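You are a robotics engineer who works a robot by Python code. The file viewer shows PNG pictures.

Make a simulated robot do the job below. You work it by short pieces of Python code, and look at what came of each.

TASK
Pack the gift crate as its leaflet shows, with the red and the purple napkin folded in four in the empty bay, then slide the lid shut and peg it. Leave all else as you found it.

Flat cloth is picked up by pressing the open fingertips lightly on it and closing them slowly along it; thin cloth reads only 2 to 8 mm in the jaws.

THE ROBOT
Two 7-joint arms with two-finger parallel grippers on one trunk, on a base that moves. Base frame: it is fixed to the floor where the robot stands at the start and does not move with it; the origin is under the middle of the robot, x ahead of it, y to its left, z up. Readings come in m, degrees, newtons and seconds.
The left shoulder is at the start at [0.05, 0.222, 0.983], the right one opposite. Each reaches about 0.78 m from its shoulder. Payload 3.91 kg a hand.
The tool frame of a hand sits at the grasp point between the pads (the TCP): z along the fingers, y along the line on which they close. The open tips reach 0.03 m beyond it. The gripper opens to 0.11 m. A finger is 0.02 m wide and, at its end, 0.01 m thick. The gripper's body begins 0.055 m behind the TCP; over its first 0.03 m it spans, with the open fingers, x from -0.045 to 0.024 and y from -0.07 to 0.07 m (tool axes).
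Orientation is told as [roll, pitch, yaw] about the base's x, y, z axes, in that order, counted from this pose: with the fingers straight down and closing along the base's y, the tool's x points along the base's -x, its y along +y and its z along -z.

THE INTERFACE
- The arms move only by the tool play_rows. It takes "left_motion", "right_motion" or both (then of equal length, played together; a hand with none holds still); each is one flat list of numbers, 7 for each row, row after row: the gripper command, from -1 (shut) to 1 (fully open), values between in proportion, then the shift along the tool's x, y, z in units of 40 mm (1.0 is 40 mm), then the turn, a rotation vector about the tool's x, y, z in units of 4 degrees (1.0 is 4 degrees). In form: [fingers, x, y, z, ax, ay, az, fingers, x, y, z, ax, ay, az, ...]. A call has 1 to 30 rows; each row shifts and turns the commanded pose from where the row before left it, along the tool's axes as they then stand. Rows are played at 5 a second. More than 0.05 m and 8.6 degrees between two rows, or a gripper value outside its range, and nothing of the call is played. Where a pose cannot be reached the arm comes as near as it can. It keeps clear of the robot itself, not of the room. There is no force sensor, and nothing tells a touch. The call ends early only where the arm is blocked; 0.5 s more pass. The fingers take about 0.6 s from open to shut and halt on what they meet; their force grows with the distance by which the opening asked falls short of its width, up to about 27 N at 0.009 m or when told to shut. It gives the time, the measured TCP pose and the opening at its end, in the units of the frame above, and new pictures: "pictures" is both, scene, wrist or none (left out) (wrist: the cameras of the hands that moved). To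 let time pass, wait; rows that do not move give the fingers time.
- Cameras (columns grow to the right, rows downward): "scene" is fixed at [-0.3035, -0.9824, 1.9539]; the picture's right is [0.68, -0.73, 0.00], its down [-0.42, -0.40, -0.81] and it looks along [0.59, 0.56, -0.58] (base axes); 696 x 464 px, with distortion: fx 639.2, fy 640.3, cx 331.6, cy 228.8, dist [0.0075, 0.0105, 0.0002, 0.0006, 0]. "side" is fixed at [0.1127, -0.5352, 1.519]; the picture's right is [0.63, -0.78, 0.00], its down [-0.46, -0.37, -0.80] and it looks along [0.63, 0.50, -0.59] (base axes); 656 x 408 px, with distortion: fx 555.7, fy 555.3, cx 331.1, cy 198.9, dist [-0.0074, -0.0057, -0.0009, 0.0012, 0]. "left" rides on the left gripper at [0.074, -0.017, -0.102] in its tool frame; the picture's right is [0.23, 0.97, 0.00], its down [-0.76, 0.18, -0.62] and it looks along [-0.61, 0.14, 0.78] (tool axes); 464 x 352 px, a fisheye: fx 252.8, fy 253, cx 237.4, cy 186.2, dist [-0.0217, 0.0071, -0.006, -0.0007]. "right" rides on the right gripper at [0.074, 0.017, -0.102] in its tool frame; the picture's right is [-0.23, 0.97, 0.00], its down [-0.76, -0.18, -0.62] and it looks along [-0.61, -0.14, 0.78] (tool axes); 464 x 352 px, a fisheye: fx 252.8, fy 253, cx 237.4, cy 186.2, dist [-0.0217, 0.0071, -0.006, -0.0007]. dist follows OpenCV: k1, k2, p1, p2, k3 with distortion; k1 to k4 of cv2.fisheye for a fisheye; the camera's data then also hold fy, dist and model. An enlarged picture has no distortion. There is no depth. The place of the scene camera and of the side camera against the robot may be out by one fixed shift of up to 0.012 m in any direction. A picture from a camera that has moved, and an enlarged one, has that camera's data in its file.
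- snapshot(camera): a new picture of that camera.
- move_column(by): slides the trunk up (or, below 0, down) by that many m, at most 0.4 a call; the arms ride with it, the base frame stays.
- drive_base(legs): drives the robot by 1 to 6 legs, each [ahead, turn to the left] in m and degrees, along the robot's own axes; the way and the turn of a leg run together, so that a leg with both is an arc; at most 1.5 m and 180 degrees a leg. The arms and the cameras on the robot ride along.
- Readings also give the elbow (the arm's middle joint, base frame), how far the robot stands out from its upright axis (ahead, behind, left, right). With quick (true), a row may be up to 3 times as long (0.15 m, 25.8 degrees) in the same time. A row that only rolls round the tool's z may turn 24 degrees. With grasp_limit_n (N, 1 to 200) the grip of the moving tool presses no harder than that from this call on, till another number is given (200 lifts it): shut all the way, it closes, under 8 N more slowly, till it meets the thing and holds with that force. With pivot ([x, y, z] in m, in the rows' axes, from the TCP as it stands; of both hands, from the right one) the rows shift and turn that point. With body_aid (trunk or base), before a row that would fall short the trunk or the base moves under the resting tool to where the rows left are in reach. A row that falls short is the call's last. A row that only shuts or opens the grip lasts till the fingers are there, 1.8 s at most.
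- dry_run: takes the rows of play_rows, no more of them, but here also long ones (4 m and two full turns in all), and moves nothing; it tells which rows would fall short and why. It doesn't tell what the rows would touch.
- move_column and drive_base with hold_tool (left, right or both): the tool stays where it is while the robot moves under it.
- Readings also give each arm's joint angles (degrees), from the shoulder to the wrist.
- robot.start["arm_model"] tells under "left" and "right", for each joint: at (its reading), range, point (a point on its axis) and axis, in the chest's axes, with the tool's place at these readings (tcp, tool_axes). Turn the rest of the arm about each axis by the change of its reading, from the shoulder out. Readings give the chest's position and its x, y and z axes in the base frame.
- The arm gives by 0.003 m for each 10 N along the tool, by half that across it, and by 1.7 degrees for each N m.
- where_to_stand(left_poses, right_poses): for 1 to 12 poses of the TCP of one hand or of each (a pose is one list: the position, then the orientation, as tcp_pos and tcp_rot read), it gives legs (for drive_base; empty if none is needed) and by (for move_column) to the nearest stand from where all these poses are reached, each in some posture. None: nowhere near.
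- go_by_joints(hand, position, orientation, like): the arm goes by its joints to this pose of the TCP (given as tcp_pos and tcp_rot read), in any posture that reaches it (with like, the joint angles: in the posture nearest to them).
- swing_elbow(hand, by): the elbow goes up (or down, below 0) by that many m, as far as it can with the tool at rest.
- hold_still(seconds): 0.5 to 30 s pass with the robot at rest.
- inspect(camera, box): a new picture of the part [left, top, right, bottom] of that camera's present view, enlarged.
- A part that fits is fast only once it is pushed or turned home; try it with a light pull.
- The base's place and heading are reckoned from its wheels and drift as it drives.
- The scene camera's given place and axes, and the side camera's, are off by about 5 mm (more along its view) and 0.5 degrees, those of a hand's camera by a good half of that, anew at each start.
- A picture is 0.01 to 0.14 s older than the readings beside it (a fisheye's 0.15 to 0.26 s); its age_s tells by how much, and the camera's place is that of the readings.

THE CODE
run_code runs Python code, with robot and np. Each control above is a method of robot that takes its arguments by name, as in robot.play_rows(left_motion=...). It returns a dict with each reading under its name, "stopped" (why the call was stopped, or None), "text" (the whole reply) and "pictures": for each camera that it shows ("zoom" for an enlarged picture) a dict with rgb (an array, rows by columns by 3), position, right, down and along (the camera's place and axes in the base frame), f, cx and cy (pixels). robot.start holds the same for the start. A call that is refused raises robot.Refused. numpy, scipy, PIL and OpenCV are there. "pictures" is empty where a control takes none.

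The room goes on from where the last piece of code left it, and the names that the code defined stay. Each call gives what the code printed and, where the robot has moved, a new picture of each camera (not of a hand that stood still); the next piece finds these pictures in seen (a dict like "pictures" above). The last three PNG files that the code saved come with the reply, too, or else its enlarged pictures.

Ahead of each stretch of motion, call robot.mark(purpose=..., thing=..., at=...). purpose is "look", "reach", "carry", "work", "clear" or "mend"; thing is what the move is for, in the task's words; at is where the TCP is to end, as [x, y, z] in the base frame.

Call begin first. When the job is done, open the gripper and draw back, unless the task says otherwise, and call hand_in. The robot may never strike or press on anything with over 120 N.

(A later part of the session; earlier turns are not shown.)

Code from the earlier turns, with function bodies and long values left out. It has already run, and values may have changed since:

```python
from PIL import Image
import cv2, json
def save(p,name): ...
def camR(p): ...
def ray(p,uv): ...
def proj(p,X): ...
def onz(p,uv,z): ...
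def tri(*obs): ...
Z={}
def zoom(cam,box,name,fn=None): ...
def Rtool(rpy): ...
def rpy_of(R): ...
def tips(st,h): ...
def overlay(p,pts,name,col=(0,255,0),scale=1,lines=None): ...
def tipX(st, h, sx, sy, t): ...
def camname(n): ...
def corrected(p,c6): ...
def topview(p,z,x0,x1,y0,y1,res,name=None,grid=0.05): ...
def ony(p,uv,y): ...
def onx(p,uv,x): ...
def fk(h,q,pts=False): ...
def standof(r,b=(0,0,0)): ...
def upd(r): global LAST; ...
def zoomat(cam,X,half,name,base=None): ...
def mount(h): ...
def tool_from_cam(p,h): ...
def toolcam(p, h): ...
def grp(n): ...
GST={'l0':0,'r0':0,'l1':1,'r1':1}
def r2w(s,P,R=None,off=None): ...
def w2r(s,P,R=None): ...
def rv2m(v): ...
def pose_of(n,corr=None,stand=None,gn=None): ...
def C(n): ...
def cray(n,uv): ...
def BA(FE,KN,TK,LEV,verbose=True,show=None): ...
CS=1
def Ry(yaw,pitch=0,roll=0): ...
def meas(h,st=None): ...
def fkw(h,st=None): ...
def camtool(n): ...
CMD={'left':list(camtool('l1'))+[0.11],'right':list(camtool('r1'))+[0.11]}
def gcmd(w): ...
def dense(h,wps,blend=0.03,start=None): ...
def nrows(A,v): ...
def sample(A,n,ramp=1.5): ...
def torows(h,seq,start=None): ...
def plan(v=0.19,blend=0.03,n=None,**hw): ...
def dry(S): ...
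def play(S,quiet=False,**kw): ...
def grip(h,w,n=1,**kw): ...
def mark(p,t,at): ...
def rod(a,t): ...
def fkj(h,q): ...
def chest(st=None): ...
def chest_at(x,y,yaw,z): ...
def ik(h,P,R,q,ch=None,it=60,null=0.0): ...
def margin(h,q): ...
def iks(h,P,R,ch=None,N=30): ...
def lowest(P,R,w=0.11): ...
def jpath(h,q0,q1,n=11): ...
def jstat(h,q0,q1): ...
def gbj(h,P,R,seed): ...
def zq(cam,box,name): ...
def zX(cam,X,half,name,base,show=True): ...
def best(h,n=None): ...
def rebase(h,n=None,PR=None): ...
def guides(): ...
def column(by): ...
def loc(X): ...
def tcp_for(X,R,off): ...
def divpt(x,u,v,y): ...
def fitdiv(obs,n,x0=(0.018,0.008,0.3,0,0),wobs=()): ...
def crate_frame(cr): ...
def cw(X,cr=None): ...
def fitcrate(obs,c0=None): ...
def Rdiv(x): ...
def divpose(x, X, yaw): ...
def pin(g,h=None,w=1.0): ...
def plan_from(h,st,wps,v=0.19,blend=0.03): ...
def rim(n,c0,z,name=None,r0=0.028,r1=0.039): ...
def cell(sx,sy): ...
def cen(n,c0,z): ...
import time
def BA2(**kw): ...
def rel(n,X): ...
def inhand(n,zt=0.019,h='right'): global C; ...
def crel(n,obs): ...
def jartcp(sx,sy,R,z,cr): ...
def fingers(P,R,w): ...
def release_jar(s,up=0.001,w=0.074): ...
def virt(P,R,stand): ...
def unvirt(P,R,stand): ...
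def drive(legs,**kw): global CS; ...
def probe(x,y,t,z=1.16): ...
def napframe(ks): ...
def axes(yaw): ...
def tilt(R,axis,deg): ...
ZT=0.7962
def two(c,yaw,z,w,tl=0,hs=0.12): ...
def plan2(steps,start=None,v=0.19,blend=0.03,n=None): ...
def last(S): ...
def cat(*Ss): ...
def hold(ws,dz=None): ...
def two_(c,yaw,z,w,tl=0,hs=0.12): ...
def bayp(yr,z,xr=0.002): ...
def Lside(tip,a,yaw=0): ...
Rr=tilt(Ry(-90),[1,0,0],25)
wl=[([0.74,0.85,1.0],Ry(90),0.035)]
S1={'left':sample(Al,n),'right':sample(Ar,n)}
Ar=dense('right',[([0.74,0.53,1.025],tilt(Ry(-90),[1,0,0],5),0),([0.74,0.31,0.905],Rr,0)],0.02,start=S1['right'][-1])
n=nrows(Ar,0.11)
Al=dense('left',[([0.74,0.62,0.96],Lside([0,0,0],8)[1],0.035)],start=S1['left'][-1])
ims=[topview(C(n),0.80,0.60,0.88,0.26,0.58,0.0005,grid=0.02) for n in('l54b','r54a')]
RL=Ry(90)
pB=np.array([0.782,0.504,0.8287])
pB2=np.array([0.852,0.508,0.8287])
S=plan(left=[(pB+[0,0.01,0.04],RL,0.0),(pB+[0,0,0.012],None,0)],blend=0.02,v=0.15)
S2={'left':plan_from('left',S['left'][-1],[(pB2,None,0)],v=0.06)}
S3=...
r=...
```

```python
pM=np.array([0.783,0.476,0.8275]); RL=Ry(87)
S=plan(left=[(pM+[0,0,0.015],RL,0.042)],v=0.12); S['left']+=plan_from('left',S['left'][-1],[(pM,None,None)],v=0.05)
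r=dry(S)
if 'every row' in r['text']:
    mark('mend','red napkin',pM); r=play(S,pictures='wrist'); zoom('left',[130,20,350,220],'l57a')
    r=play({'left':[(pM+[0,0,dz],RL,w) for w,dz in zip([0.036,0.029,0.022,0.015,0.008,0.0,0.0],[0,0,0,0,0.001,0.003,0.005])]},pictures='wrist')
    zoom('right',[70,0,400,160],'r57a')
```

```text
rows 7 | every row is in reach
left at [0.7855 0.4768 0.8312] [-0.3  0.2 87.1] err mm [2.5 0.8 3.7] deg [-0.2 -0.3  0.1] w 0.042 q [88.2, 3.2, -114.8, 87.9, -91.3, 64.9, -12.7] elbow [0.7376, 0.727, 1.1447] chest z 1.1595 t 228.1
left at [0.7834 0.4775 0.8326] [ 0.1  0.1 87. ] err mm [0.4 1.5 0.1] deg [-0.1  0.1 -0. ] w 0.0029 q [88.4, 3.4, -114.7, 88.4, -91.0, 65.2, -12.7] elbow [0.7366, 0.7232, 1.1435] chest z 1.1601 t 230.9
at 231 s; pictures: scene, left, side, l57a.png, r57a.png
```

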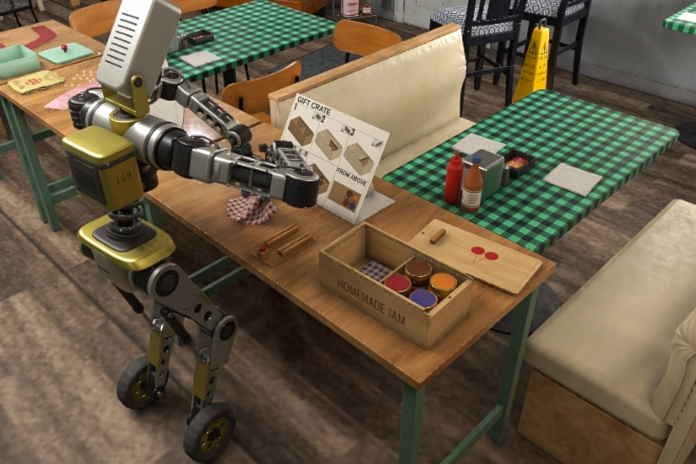

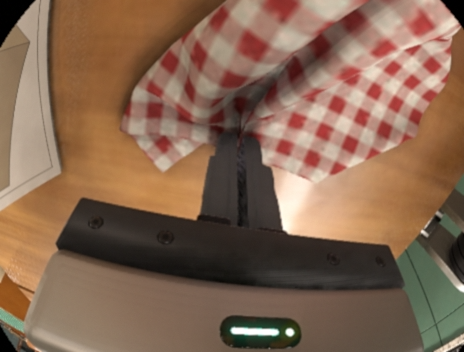

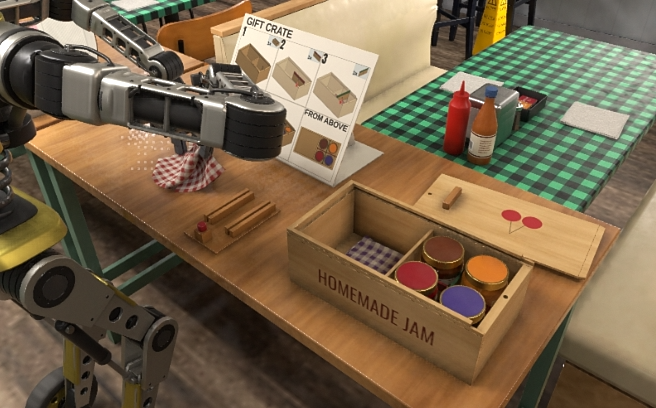

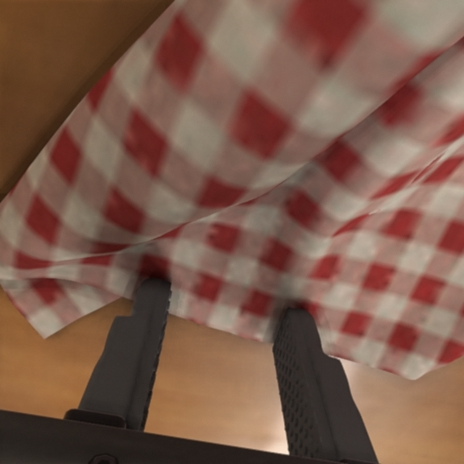

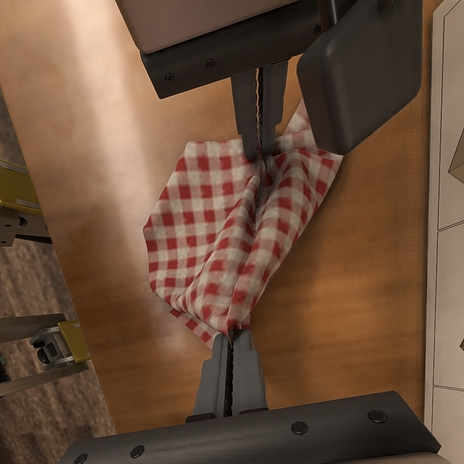

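```python
def pair(x,z,w,tl=0,yr=0.335,sp=0.192,out=18):
    Rr=tilt(Ry(-90),[0,1,0],tl); Rl=tilt(tilt(Ry(90),[1,0,0],-out),[0,1,0],tl)
    return {'right':(np.array([x,yr,z])-0.03*Rr[:,2],Rr,w),'left':(np.array([x,yr+sp,z])-0.03*Rl[:,2],Rl,w)}
mid={'right':(CMD['right'][0]+[0,0,0.0],tilt(Ry(-90),[1,0,0],20),0),'left':(pM+[-0.02,0.03,0.075],tilt(Ry(89),[1,0,0],-14),0)}
D={'left':dense('left',[mid['left'],pair(0.72,ZT+0.165,0)['left']],0.03),'right':dense('right',[pair(0.72,ZT+0.165,0)['right']])}
n=nrows(D['left'],0.09); S={'left':sample(D['left'],n),'right':[tuple(CMD['right'])]*4+sample(D['right'],n-4)}
print([round(float(np.linalg.norm((a[0]+0.025*a[1][:,2])-(b[0]+0.025*b[1][:,2]))),3) for a,b in zip(S['left'],S['right'])])
r=dry(S)
if 'every row' in r['text']:
    mark('mend','red napkin',S['right'][-1][0]); r=play(S,pictures='wrist'); time.sleep(0.5)
    zoom('side',[110,75,260,215],'sd_m4'); zoom('scene',[195,140,305,240],'sc_m4')
```

```text
[0.177, 0.175, 0.175, 0.177, 0.179, 0.181, 0.183, 0.185, 0.188, 0.19, 0.193, 0.194]
rows 12 | every row is in reach
left at [0.7205 0.5372 0.9886] [ 0.  17.7 90. ] err mm [ 0.5  1.  -1.1] deg [ 0.3 -0.  -0. ] w 0.0029 q [102.0, 33.5, -100.8, 122.6, -81.1, 63.8, -8.3] elbow [0.6821, 0.8666, 1.2126] chest z 1.1623 t 234.0
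right at [0.72   0.3363 0.9928] [  0.2   0.4 -90. ] err mm [-0.   1.3  1.6] deg [ 0.4 -0.2 -0. ] w 0.0022 q [89.2, 54.3, -84.0, 134.2, -86.8, 93.7, -4.7] elbow [0.692, 0.0446, 1.1634] chest z 1.1623 t 234.0
at 235 s; pictures: scene, right, left, side, sd_m4.png, sc_m4.png
```

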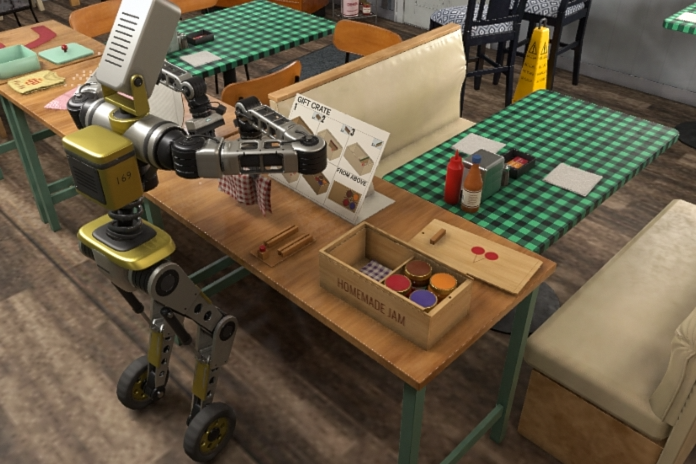

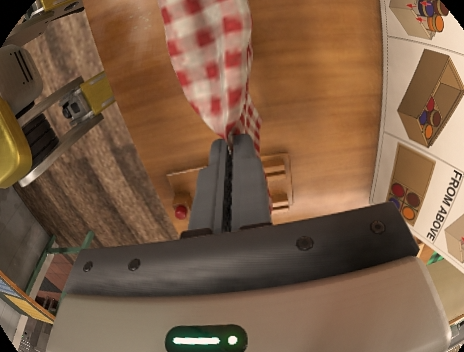

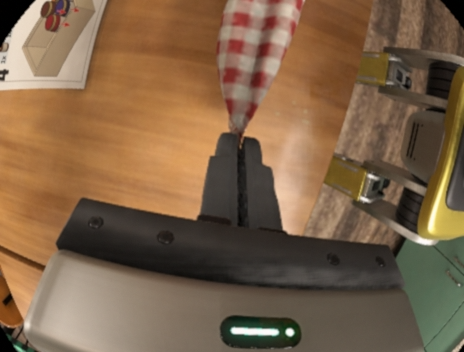

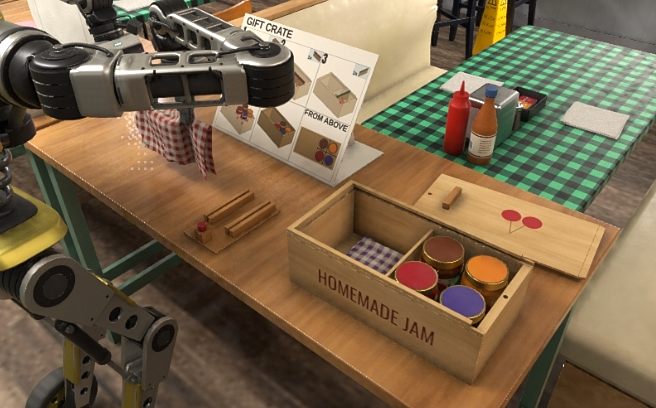

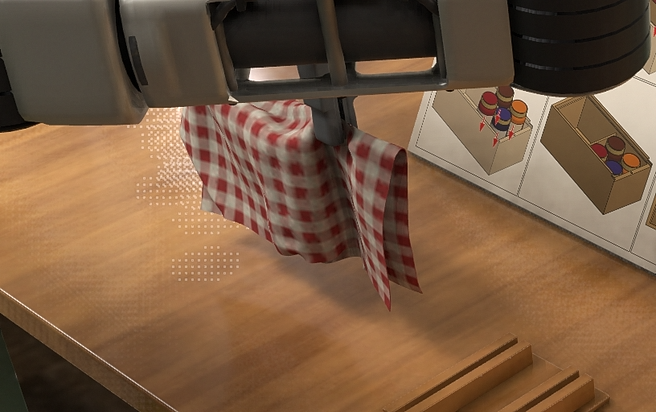

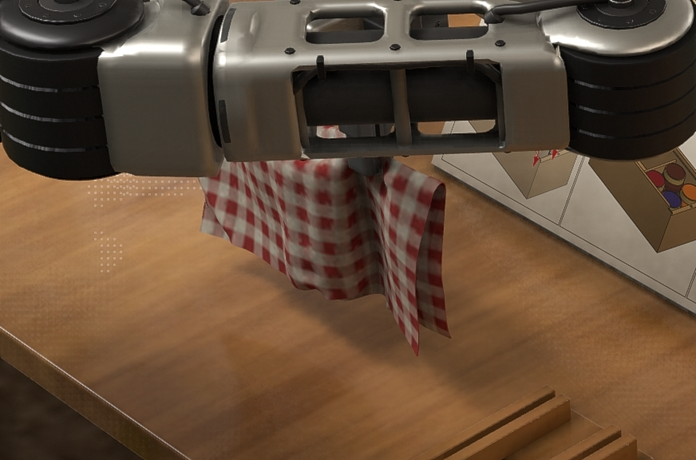

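```python
kw=dict(sp=0.201)
S=plan2([pair(0.665,ZT+0.155,0,20,**kw),pair(0.695,ZT+0.112,0,20,**kw),pair(0.76,ZT+0.05,0,20,**kw),pair(0.82,ZT+0.016,0,20,**kw)],v=0.10,blend=0.015)
r=dry(S)
if 'every row' in r['text']:
    mark('mend','red napkin',S['right'][-1][0]); r=play(S,pictures='wrist')
    zoom('side',[95,105,295,235],'sd_m5')
```

```text
rows 17 | every row is in reach
right at [0.8299 0.3355 0.8432] [-19.9   0.4 -90.1] err mm [-0.4  0.5  2.8] deg [ 0.4 -0.1 -0.1] w 0.0022 q [72.4, 37.4, -90.9, 84.9, -86.8, 89.0, -37.6] elbow [0.7304, 0.1132, 1.0894] chest z 1.1645 t 238.6
left at [0.8307 0.5475 0.838 ] [20.7 16.9 96.3] err mm [ 0.9  2.2 -1. ] deg [ 0.  -0.2  0. ] w 0.0029 q [78.7, 17.3, -103.1, 70.1, -66.8, 71.6, -46.4] elbow [0.7176, 0.7961, 1.1049] chest z 1.1645 t 238.6
at 239 s; pictures: scene, right, left, side, sd_m5.png
```

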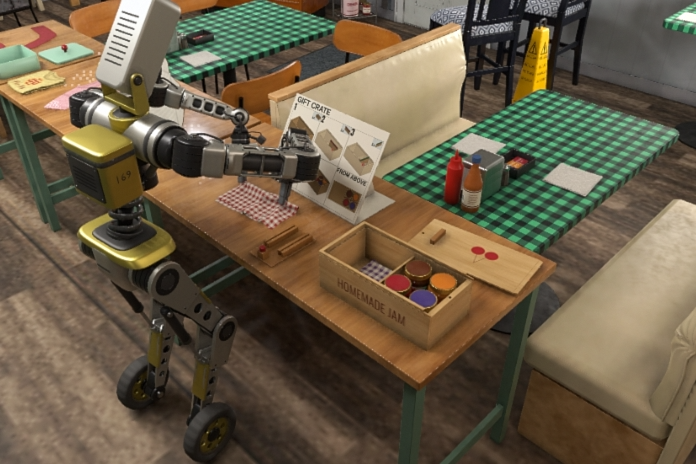

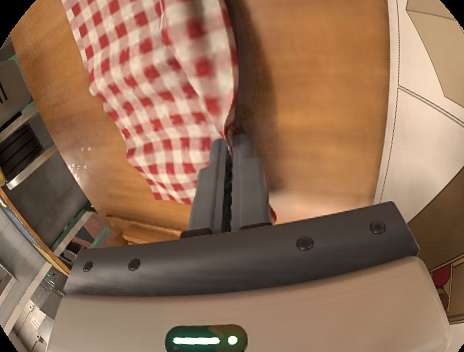

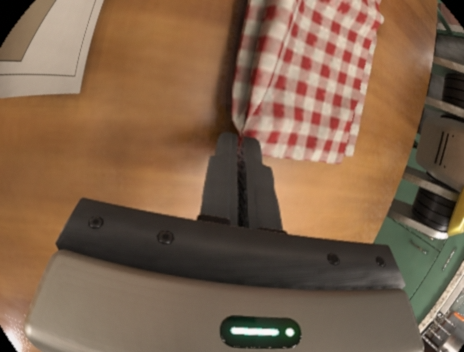

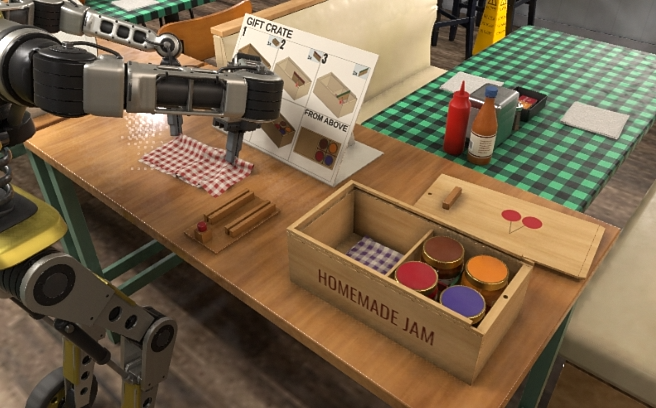

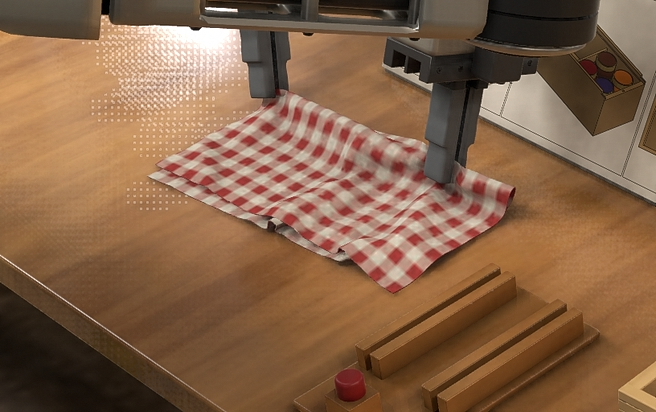

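```python
sp=0.201
S0=hold([0.03,0.03])
S1=plan2([pair(0.84,ZT+0.046,0.03,20,sp=sp),pair(0.835,ZT+0.11,0.03,10,sp=sp)],start=last(S0),v=0.12,blend=0.02)
S=cat(S0,S1)
r=dry(S)
if 'every row' in r['text']:
    mark('clear','red napkin',S['right'][-1][0])
    r=play(S,pictures='wrist')
    Z['r58']=r['pictures']['right'];GST['r58']=CS;Z['l58']=r['pictures']['left'];GST['l58']=CS
    p=zoom('side',[95,85,315,235],'sd_58')
    topview(C('sd_58'),ZT+0.002,0.6,0.92,0.2,0.62,0.0005,'tv58')
```

```text
rows 8 | every row is in reach
left at [0.8403 0.5455 0.9323] [10.3 17.5 93.6] err mm [ 0.3  0.2 -2. ] deg [ 0.2 -0.2  0.4] w 0.0296 q [91.2, 22.6, -102.0, 84.0, -68.7, 69.9, -37.5] elbow [0.7129, 0.8183, 1.1656] chest z 1.1647 t 241.0
right at [0.8409 0.3344 0.9379] [ -9.7   0.4 -90. ] err mm [ 0.7 -0.6  2.2] deg [ 0.4 -0.3 -0. ] w 0.0302 q [82.9, 43.1, -87.6, 97.7, -86.9, 92.9, -30.0] elbow [0.7233, 0.0877, 1.1377] chest z 1.1647 t 241.0
at 241 s; pictures: scene, right, left, side, sd_58.png, tv58.png
```

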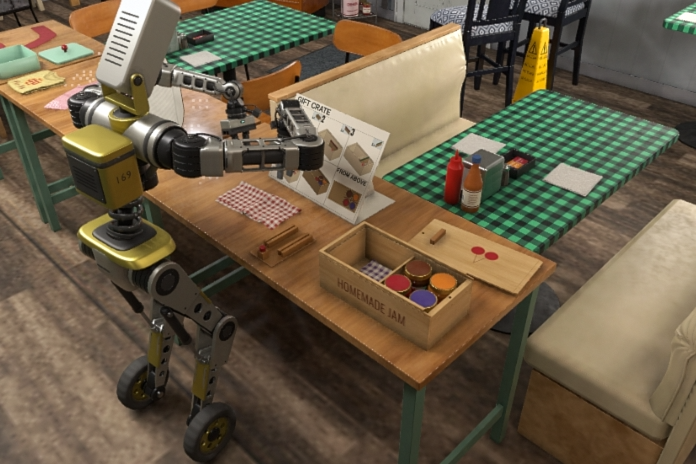

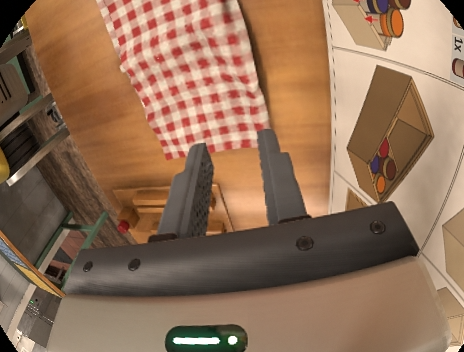

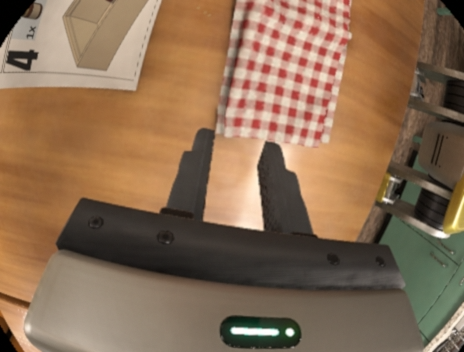

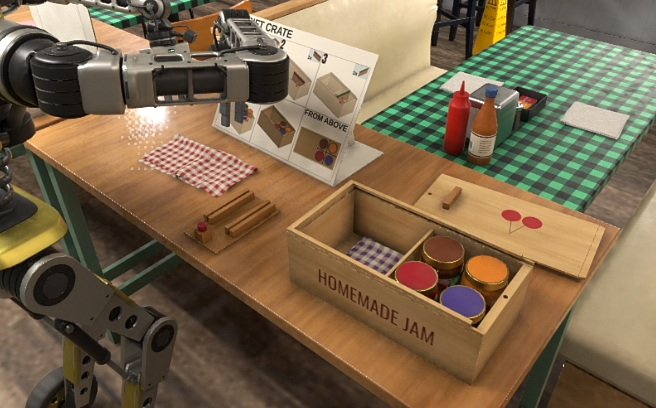

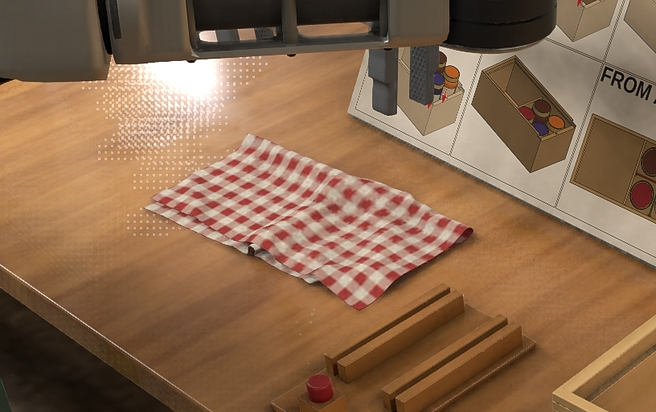

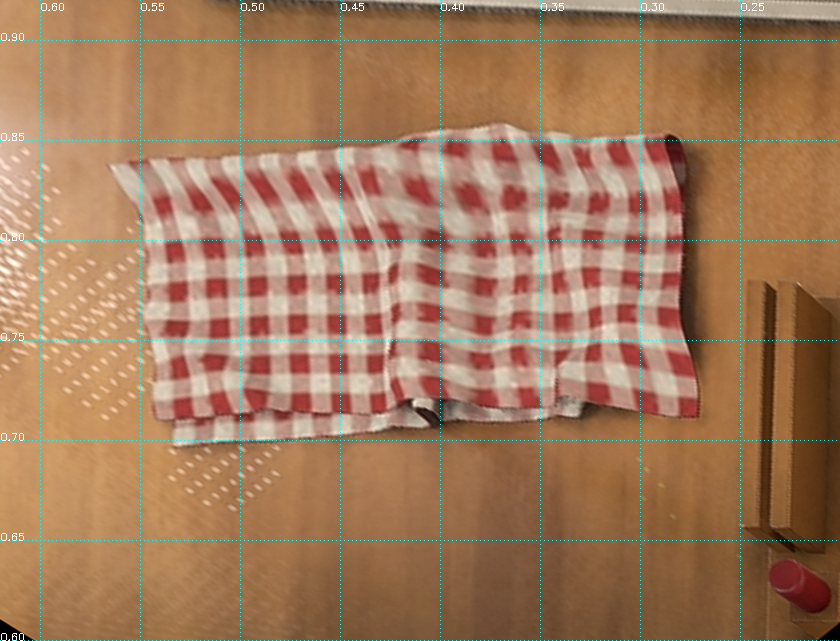

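```python
p=zoom('side',[165,145,265,207],'sd_58b')
p=zoom('right',[80,0,290,170],'r58z'); 
topview(C('r58'),ZT+0.003,0.62,0.9,0.22,0.60,0.0005,'tv58r')
topview(C('l58'),ZT+0.003,0.62,0.9,0.22,0.60,0.0005,'tv58l')
a=np.array(Image.open('tv58r.png'));b=np.array(Image.open('tv58l.png'))
Image.fromarray(np.hstack([a,b])).save('tv58rl.png')
Image.open('sd_58b.png').save('a1.png');Image.open('r58z.png').save('a2.png');Image.open('tv58rl.png').save('a3.png')
```

```text
at 241 s; pictures: a1.png, a2.png, a3.png
```

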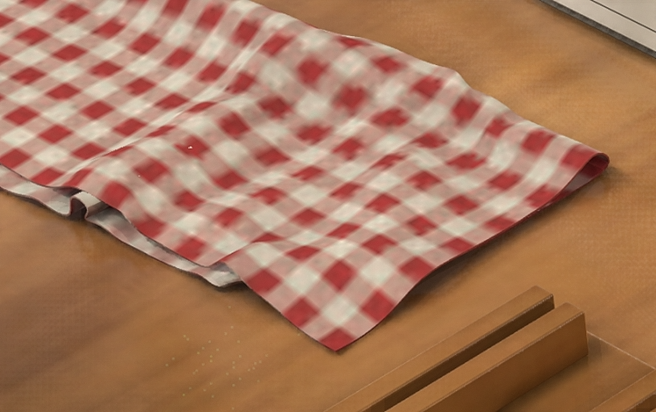

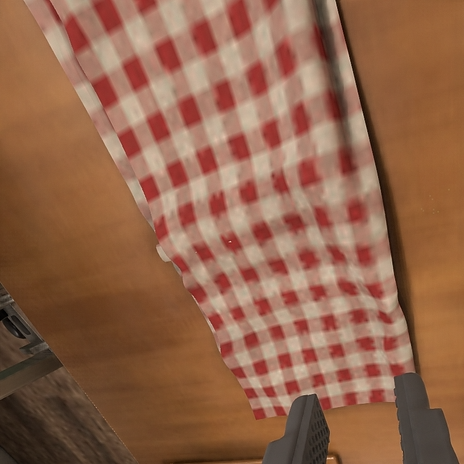

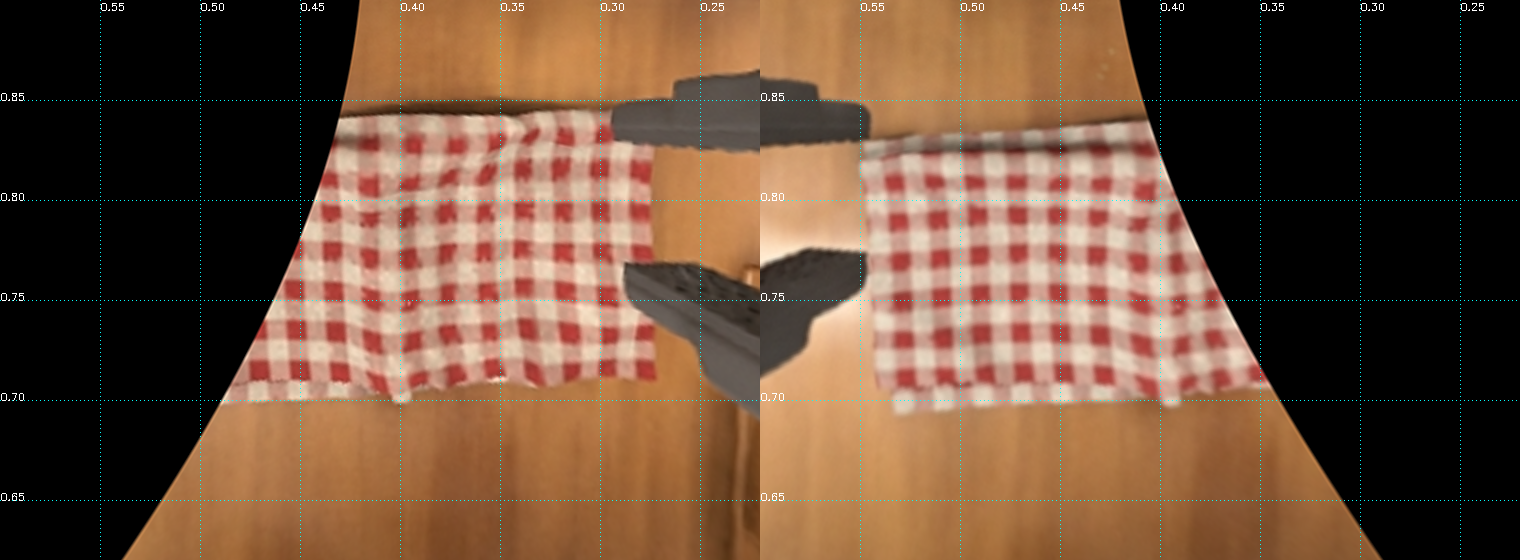

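```python
cS=np.array([0.772,0.408]); Rp=Ry(1.5-180)
Sr=plan(right=[(np.r_[0.79,0.385,0.935],Ry(-155),0.07),(np.r_[cS,0.885],Rp,0.07),(np.r_[cS,0.84],Rp,0.07)],v=0.15,blend=0.02)
n=len(Sr['right'])
Sl=plan(left=[(np.array([0.82,0.62,0.99]),None,None),(np.array([0.72,0.76,1.08]),Ry(60),0.03)],n=n)
S={**Sr,**Sl}
r=dry(S)
for a,b in zip(S['right'],S['left']): print(np.round(a[0],3),np.round(rpy_of(a[1]),0),np.round(b[0],3),np.round(rpy_of(b[1]),0))
```

```text
rows 18 | every row is in reach
[0.839 0.336 0.936] [-10.  -0. -92.] [0.839 0.55  0.938] [11. 18. 93.]
[0.834 0.341 0.936] [ -9.  -1. -98.] [0.835 0.563 0.948] [11. 18. 93.]
[0.83  0.345 0.936] [  -8.   -1. -104.] [0.831 0.577 0.958] [11. 18. 93.]
[0.825 0.35  0.936] [  -7.   -1. -109.] [0.828 0.591 0.968] [11. 18. 93.]
[0.821 0.354 0.935] [  -6.   -1. -115.] [0.824 0.604 0.978] [10. 18. 93.]
[0.816 0.359 0.935] [  -5.   -1. -121.] [0.819 0.618 0.988] [10. 17. 92.]
[0.812 0.363 0.935] [  -4.   -1. -127.] [0.812 0.631 0.997] [ 9. 16. 90.]
[0.807 0.368 0.935] [  -3.   -1. -133.] [0.803 0.643 1.005] [ 8. 15. 87.]
[0.803 0.372 0.935] [  -2.   -1. -138.] [0.794 0.656 1.013] [ 7. 14. 84.]
[0.798 0.377 0.935] [  -2.   -1. -144.] [0.786 0.668 1.021] [ 6. 12. 81.]
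[0.794 0.381 0.935] [  -1.   -0. -150.] [0.777 0.681 1.029] [ 5. 11. 78.]
[0.789 0.386 0.932] [  -0.   -0. -156.] [0.768 0.693 1.037] [ 4.  9. 75.]
[0.785 0.392 0.92 ] [   0.    0. -162.] [0.759 0.706 1.045] [ 3.  8. 72.]
[0.78  0.397 0.908] [   0.    0. -168.] [0.75  0.718 1.053] [ 2.  6. 69.]
[0.776 0.403 0.895] [   0.    0. -174.] [0.741 0.731 1.061] [ 1.  4. 67.]
[0.772 0.407 0.878] [   0.    0. -178.] [0.732 0.743 1.069] [ 1.  2. 64.]
[0.772 0.408 0.85 ] [   0.    0. -178.] [0.723 0.756 1.077] [ 0.  1. 61.]
[0.772 0.408 0.84 ] [   0.    0. -178.] [0.72 0.76 1.08] [ 0.  0. 60.]
at 241 s; pictures: scene, side
```

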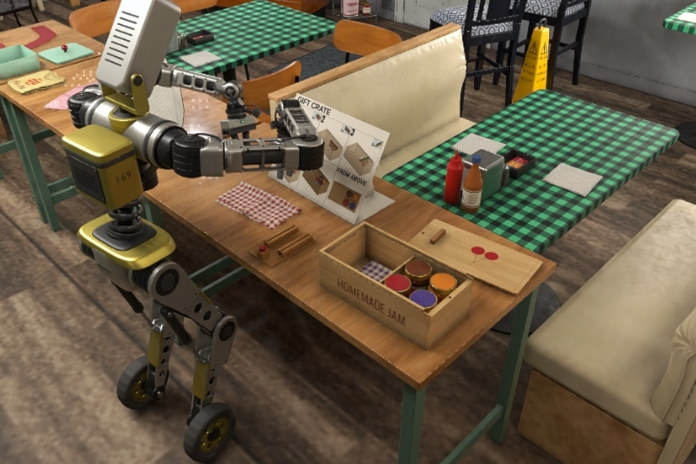

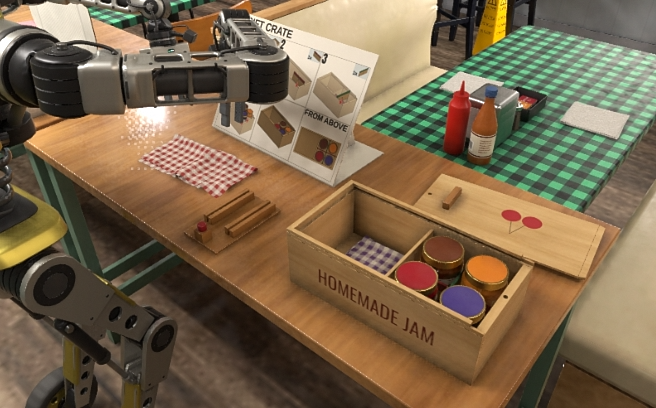

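```python
mark('reach','red napkin',np.r_[cS,0.827])
S['right'].append((np.r_[cS,0.831],Rp,0.07)); S['left'].append(S['left'][-1])
S['right'].append((np.r_[cS,0.827],Rp,0.07)); S['left'].append(S['left'][-1])
r=play(S,pictures='wrist')
Z['r59']=r['pictures']['right'];GST['r59']=CS
p=zoom('side',[115,105,285,215],'sd_59')
```

```text
right at [0.771  0.4105 0.8312] [  -0.1    0.3 -178.4] err mm [-1.   2.5  4.2] deg [ 0.1 -0.3  0.1] w 0.07 q [70.9, 34.7, -95.7, 110.2, -111.1, 80.1, 81.9] elbow [0.7332, 0.1266, 1.0773] chest z 1.1625 t 245.2
left at [0.7182 0.7608 1.08  ] [ 0.1 -0.4 60.4] err mm [-1.8  0.8  0. ] deg [ 0.4 -0.1  0.4] w 0.0296 q [113.9, 64.7, -95.0, 122.2, -72.7, 98.7, -66.5] elbow [0.5544, 0.9701, 1.2194] chest z 1.1625 t 245.2
at 245 s; pictures: scene, right, left, side, sd_59.png
```

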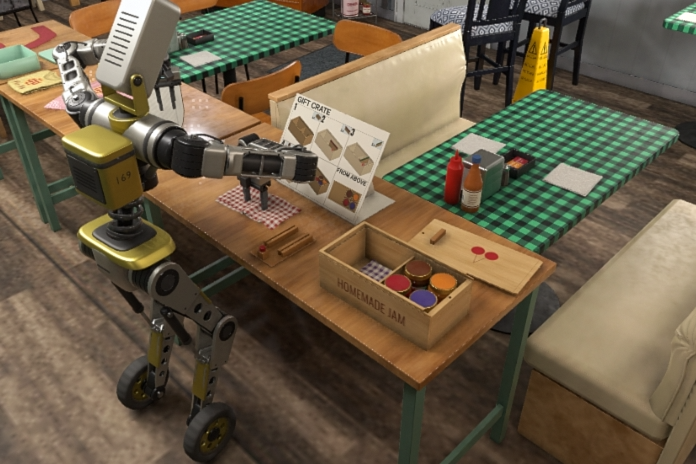

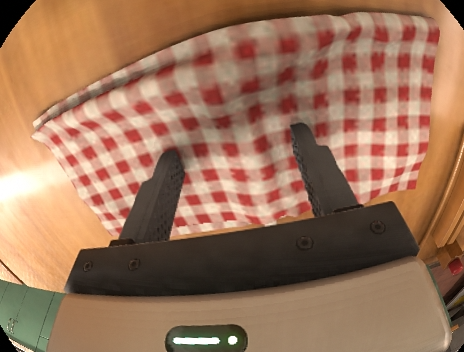

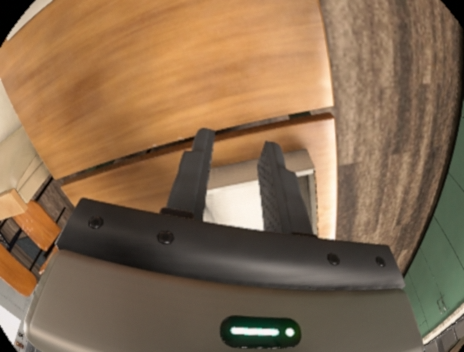

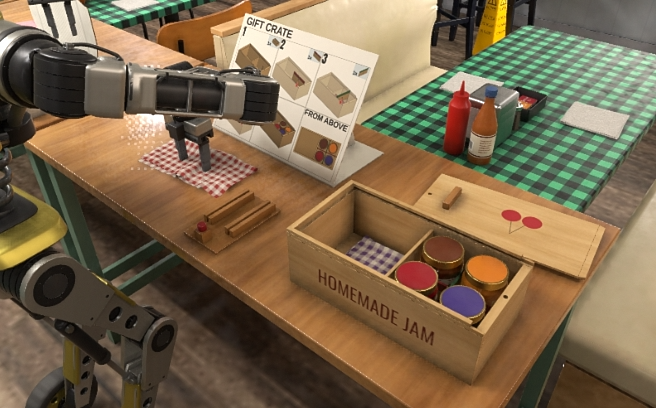

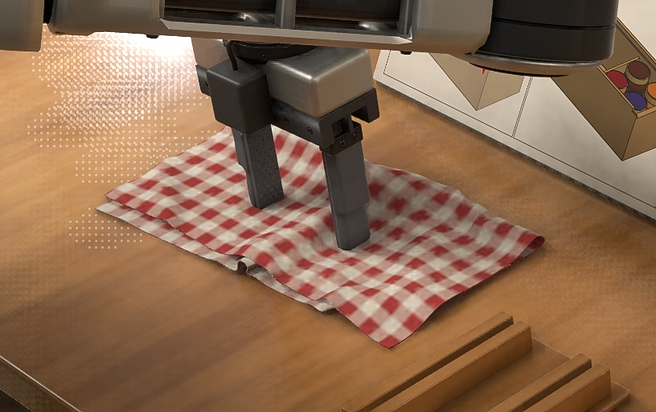

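```python
mark('work','red napkin',np.r_[cS,0.985])
P0=CMD['right'][0].copy()
ws=[0.062,0.054,0.046,0.038,0.030,0.022,0.015,0.009,0.004,0.0,0.0]
dz=[0,0,0,0,0,0,0,0.001,0.002,0.004,0.005]
S0={'right':[(P0+[0,0,d],Rp,w) for w,d in zip(ws,dz)]}
r=play(S0,pictures='wrist'); Z['r60']=r['pictures']['right'];GST['r60']=CS
p=zoom('side',[115,105,285,215],'sd_60')
```

```text
right at [0.7712 0.4087 0.8336] [  -0.3    0.4 -178.6] err mm [-0.8  0.7  1.6] deg [ 0.3 -0.4 -0.1] w 0.0071 q [71.1, 35.2, -95.4, 110.6, -110.8, 80.2, 81.9] elbow [0.7326, 0.123, 1.0771] chest z 1.1635 t 249.2
at 249 s; pictures: scene, right, side, sd_60.png
```

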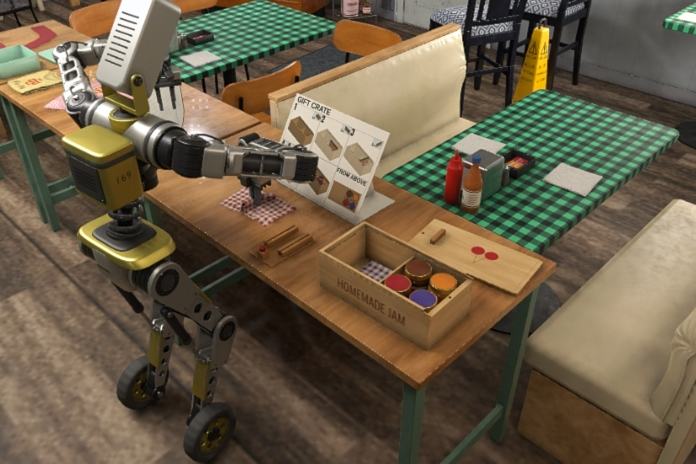

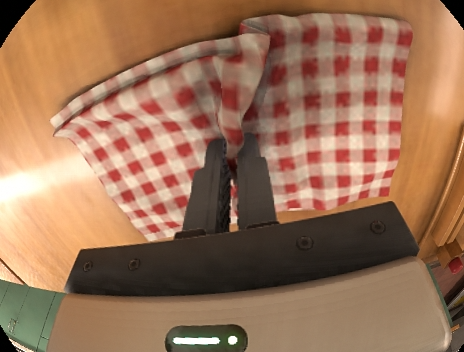

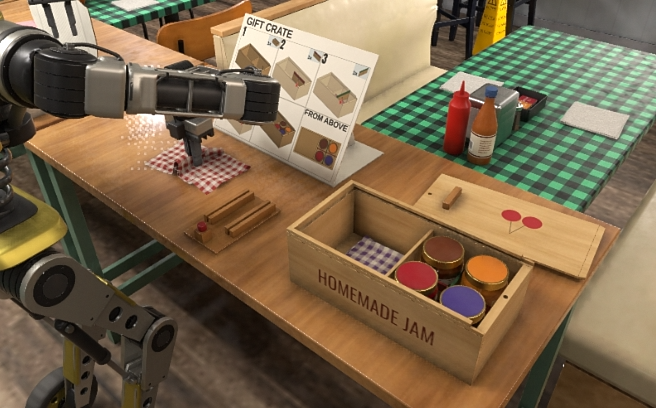

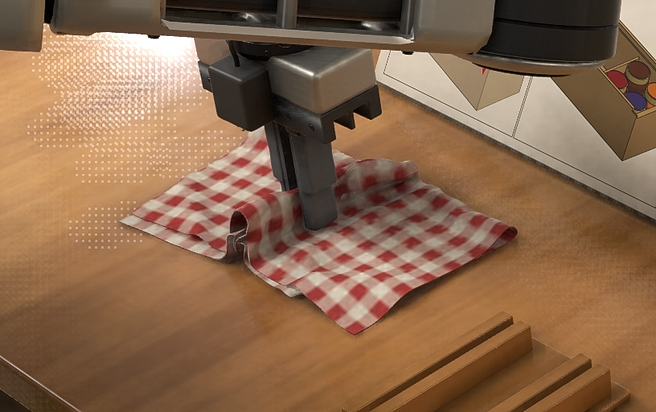

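```python
S=plan(right=[(np.r_[cS,0.985],Rp,0.0)],v=0.09)
r=dry(S)
r=play(S,pictures='wrist'); Z['r61']=r['pictures']['right'];GST['r61']=CS
p=zoom('side',[115,85,285,215],'sd_61')
p=zoom('scene',[205,130,325,230],'sc_61')
```

```text
rows 10 | every row is in reach
right at [0.7711 0.4083 0.987 ] [  -0.3    0.4 -178.7] err mm [-0.9  0.3  2. ] deg [ 0.3 -0.4 -0.2] w 0.0071 q [87.0, 36.8, -83.5, 117.3, -90.4, 94.9, 84.2] elbow [0.7416, 0.1145, 1.1518] chest z 1.1632 t 251.7
at 252 s; pictures: scene, right, side, sd_61.png, sc_61.png
```

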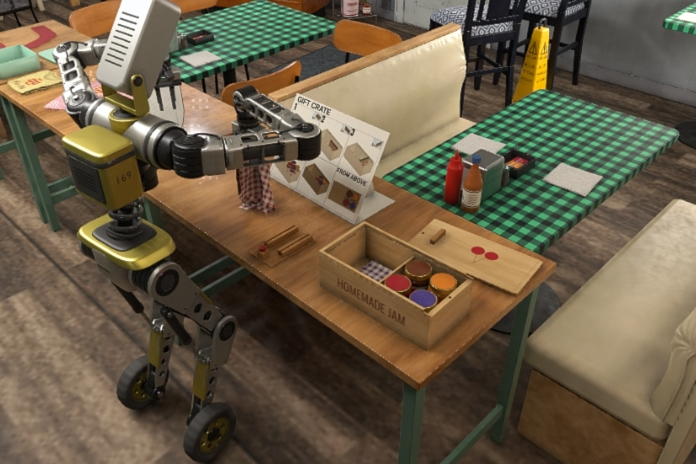

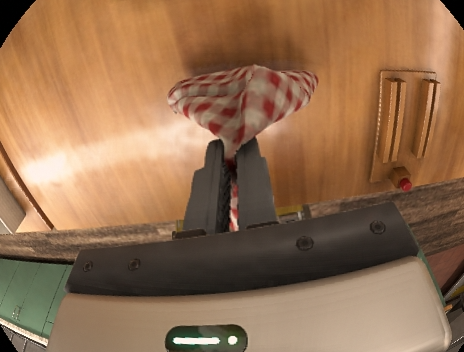

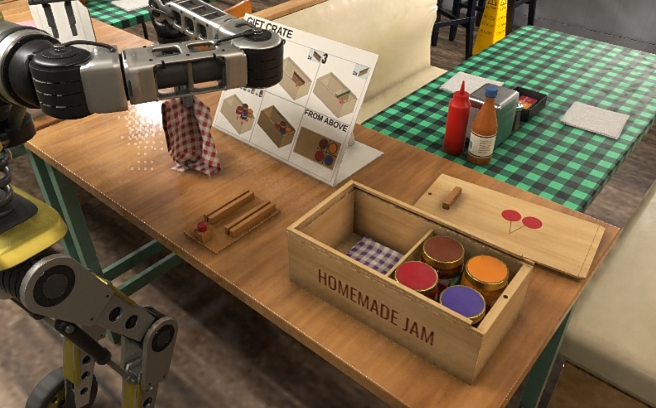

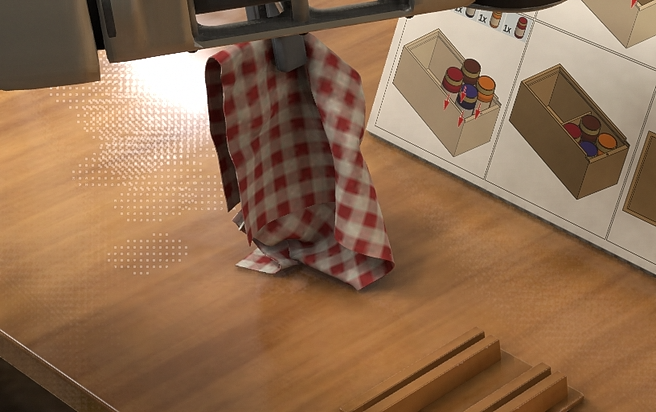

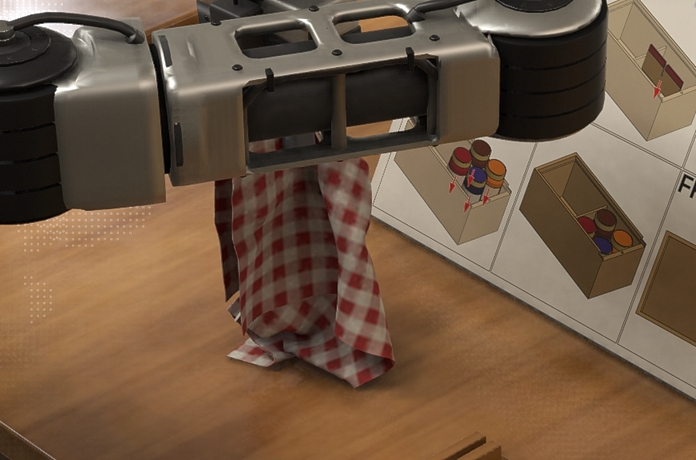

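```python
p=zoom('side',[145,95,245,185],'sd_61b')
c=C('sd_61b')
im=p['rgb'].copy()
for z in [0.796,0.82,0.85,0.88,0.91,0.955]:
    for x in [0.70,0.771,0.84]:
        u=proj(c,np.array([[x,0.408,z]]))[0]; cv2.circle(im,(int(u[0]),int(u[1])),2,(0,255,0) if z>0.8 else (0,255,255),-1)
Image.fromarray(im).resize((1312,824),Image.LANCZOS).save('a1.png')
p=zoom('right',[150,40,340,183],'r61z')
Image.open('r61z.png').save('a2.png')
p=robot.snapshot(camera='left')['pictures']['left']; save(p,'a3.png')
```

```text
at 252 s; pictures: r61z.png, a2.png, a3.png
```

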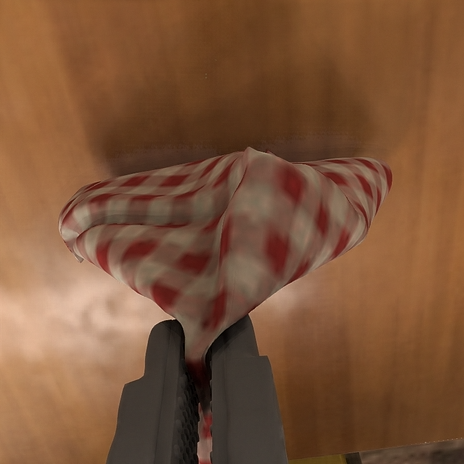

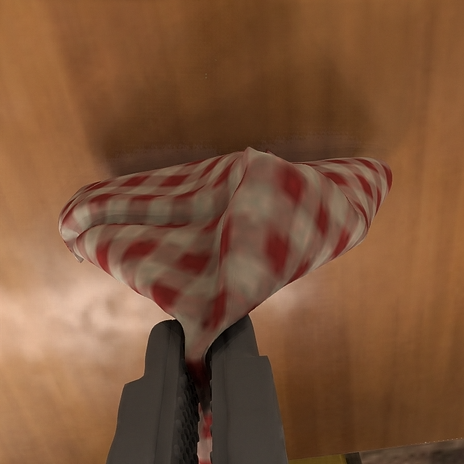

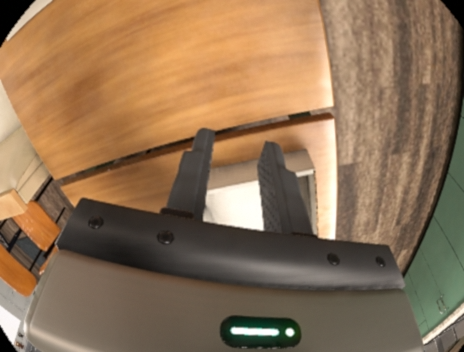

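```python
Image.fromarray(im).resize((im.shape[1]*2,im.shape[0]*2),Image.LANCZOS).save('a1.png'); print(im.shape)
print([k for k in Z.keys() if k.startswith('sd_') or k.startswith('sc_')][-30:])
```

```text
(412, 656, 3)
['sd_n10', 'sd_n11', 'sc_n11', 'sd_cr4', 'sd_n12', 'sd_n13', 'sd_n14', 'sd_n15', 'sd_n16', 'sd_n17', 'sd_n18', 'sd_n19', 'sd_n20', 'sd_n21', 'sd_n22', 'sc_n22', 'sd_m1', 'sc_m1', 'sd_m2', 'sd_m3', 'sd_m4', 'sc_m4', 'sd_m5', 'sd_58', 'sd_58b', 'sd_59', 'sd_60', 'sd_61', 'sc_61', 'sd_61b']
at 252 s; pictures: a1.png
```

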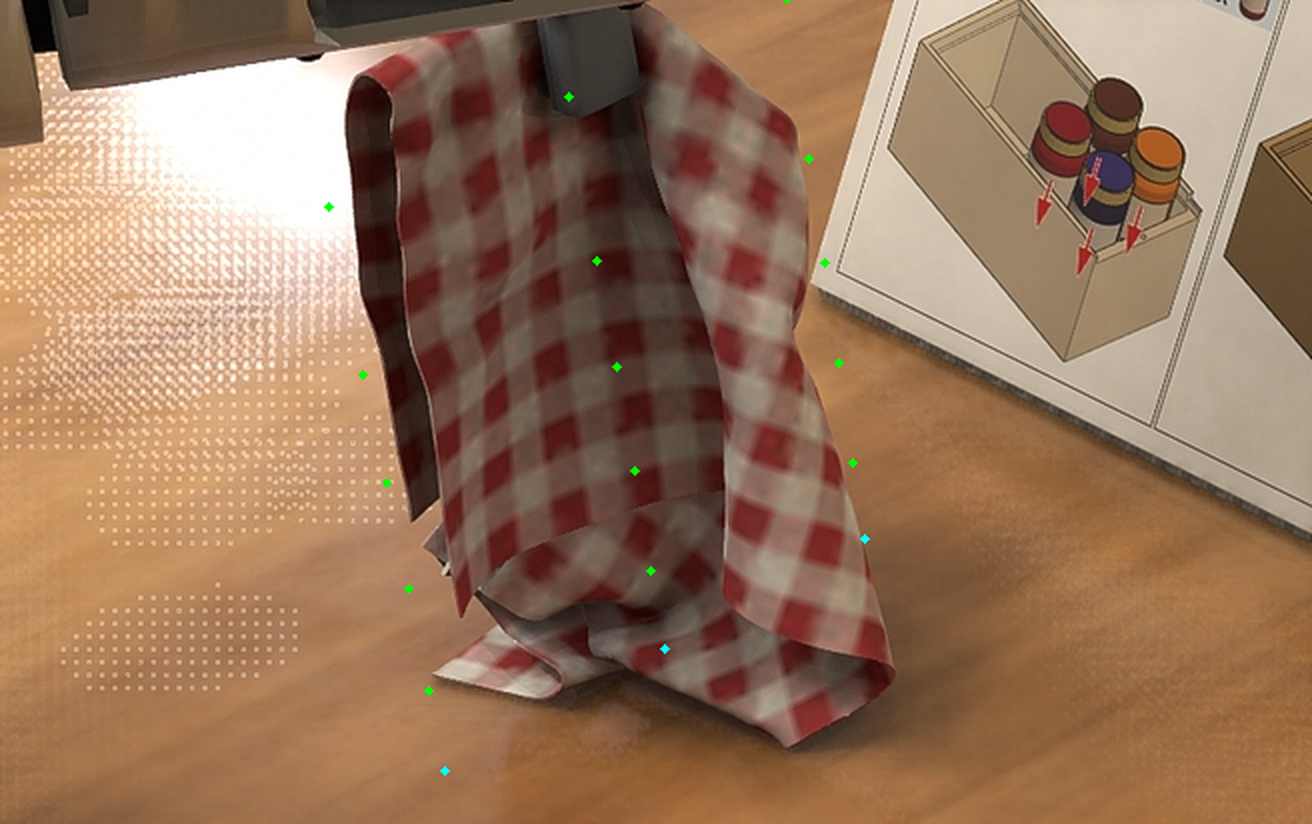

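```python
ks=[k for k in Z.keys() if k.startswith('sd_n') or k.startswith('sd_m')]
print(ks)
def sheet(keys,fn,cols=4,w=400,h=260):
    rows=int(np.ceil(len(keys)/cols)); o=np.zeros((rows*h,cols*w,3),np.uint8)
    for i,k in enumerate(keys):
        a=cv2.resize(Z[k]['rgb'],(w,h),interpolation=cv2.INTER_AREA).copy(); cv2.putText(a,k,(5,18),0,.6,(0,255,0),2)
        o[(i//cols)*h:(i//cols+1)*h,(i%cols)*w:(i%cols+1)*w]=a
    Image.fromarray(o).save(fn)
sheet(ks[:16],'a1.png'); sheet(ks[16:],'a2.png')
rk=[k for k in Z.keys() if k[0]=='r' and k[1:].isdigit() and int(k[1:])>=38]
print(rk); sheet(rk,'a3.png',cols=5,w=330,h=250)
```

```text
['sd_nap', 'sd_n0', 'sd_n4', 'sd_n5', 'sd_n6', 'sd_n7', 'sd_n8', 'sd_n9', 'sd_n9c', 'sd_n10', 'sd_n11', 'sd_n12', 'sd_n13', 'sd_n14', 'sd_n15', 'sd_n16', 'sd_n17', 'sd_n18', 'sd_n19', 'sd_n20', 'sd_n21', 'sd_n22', 'sd_m1', 'sd_m2', 'sd_m3', 'sd_m4', 'sd_m5']
['r38', 'r39', 'r40', 'r41', 'r42', 'r43', 'r44', 'r45', 'r46', 'r47', 'r48', 'r50', 'r51', 'r52', 'r53', 'r54', 'r56', 'r58', 'r59', 'r60', 'r61']
at 252 s; pictures: a1.png, a2.png, a3.png
```

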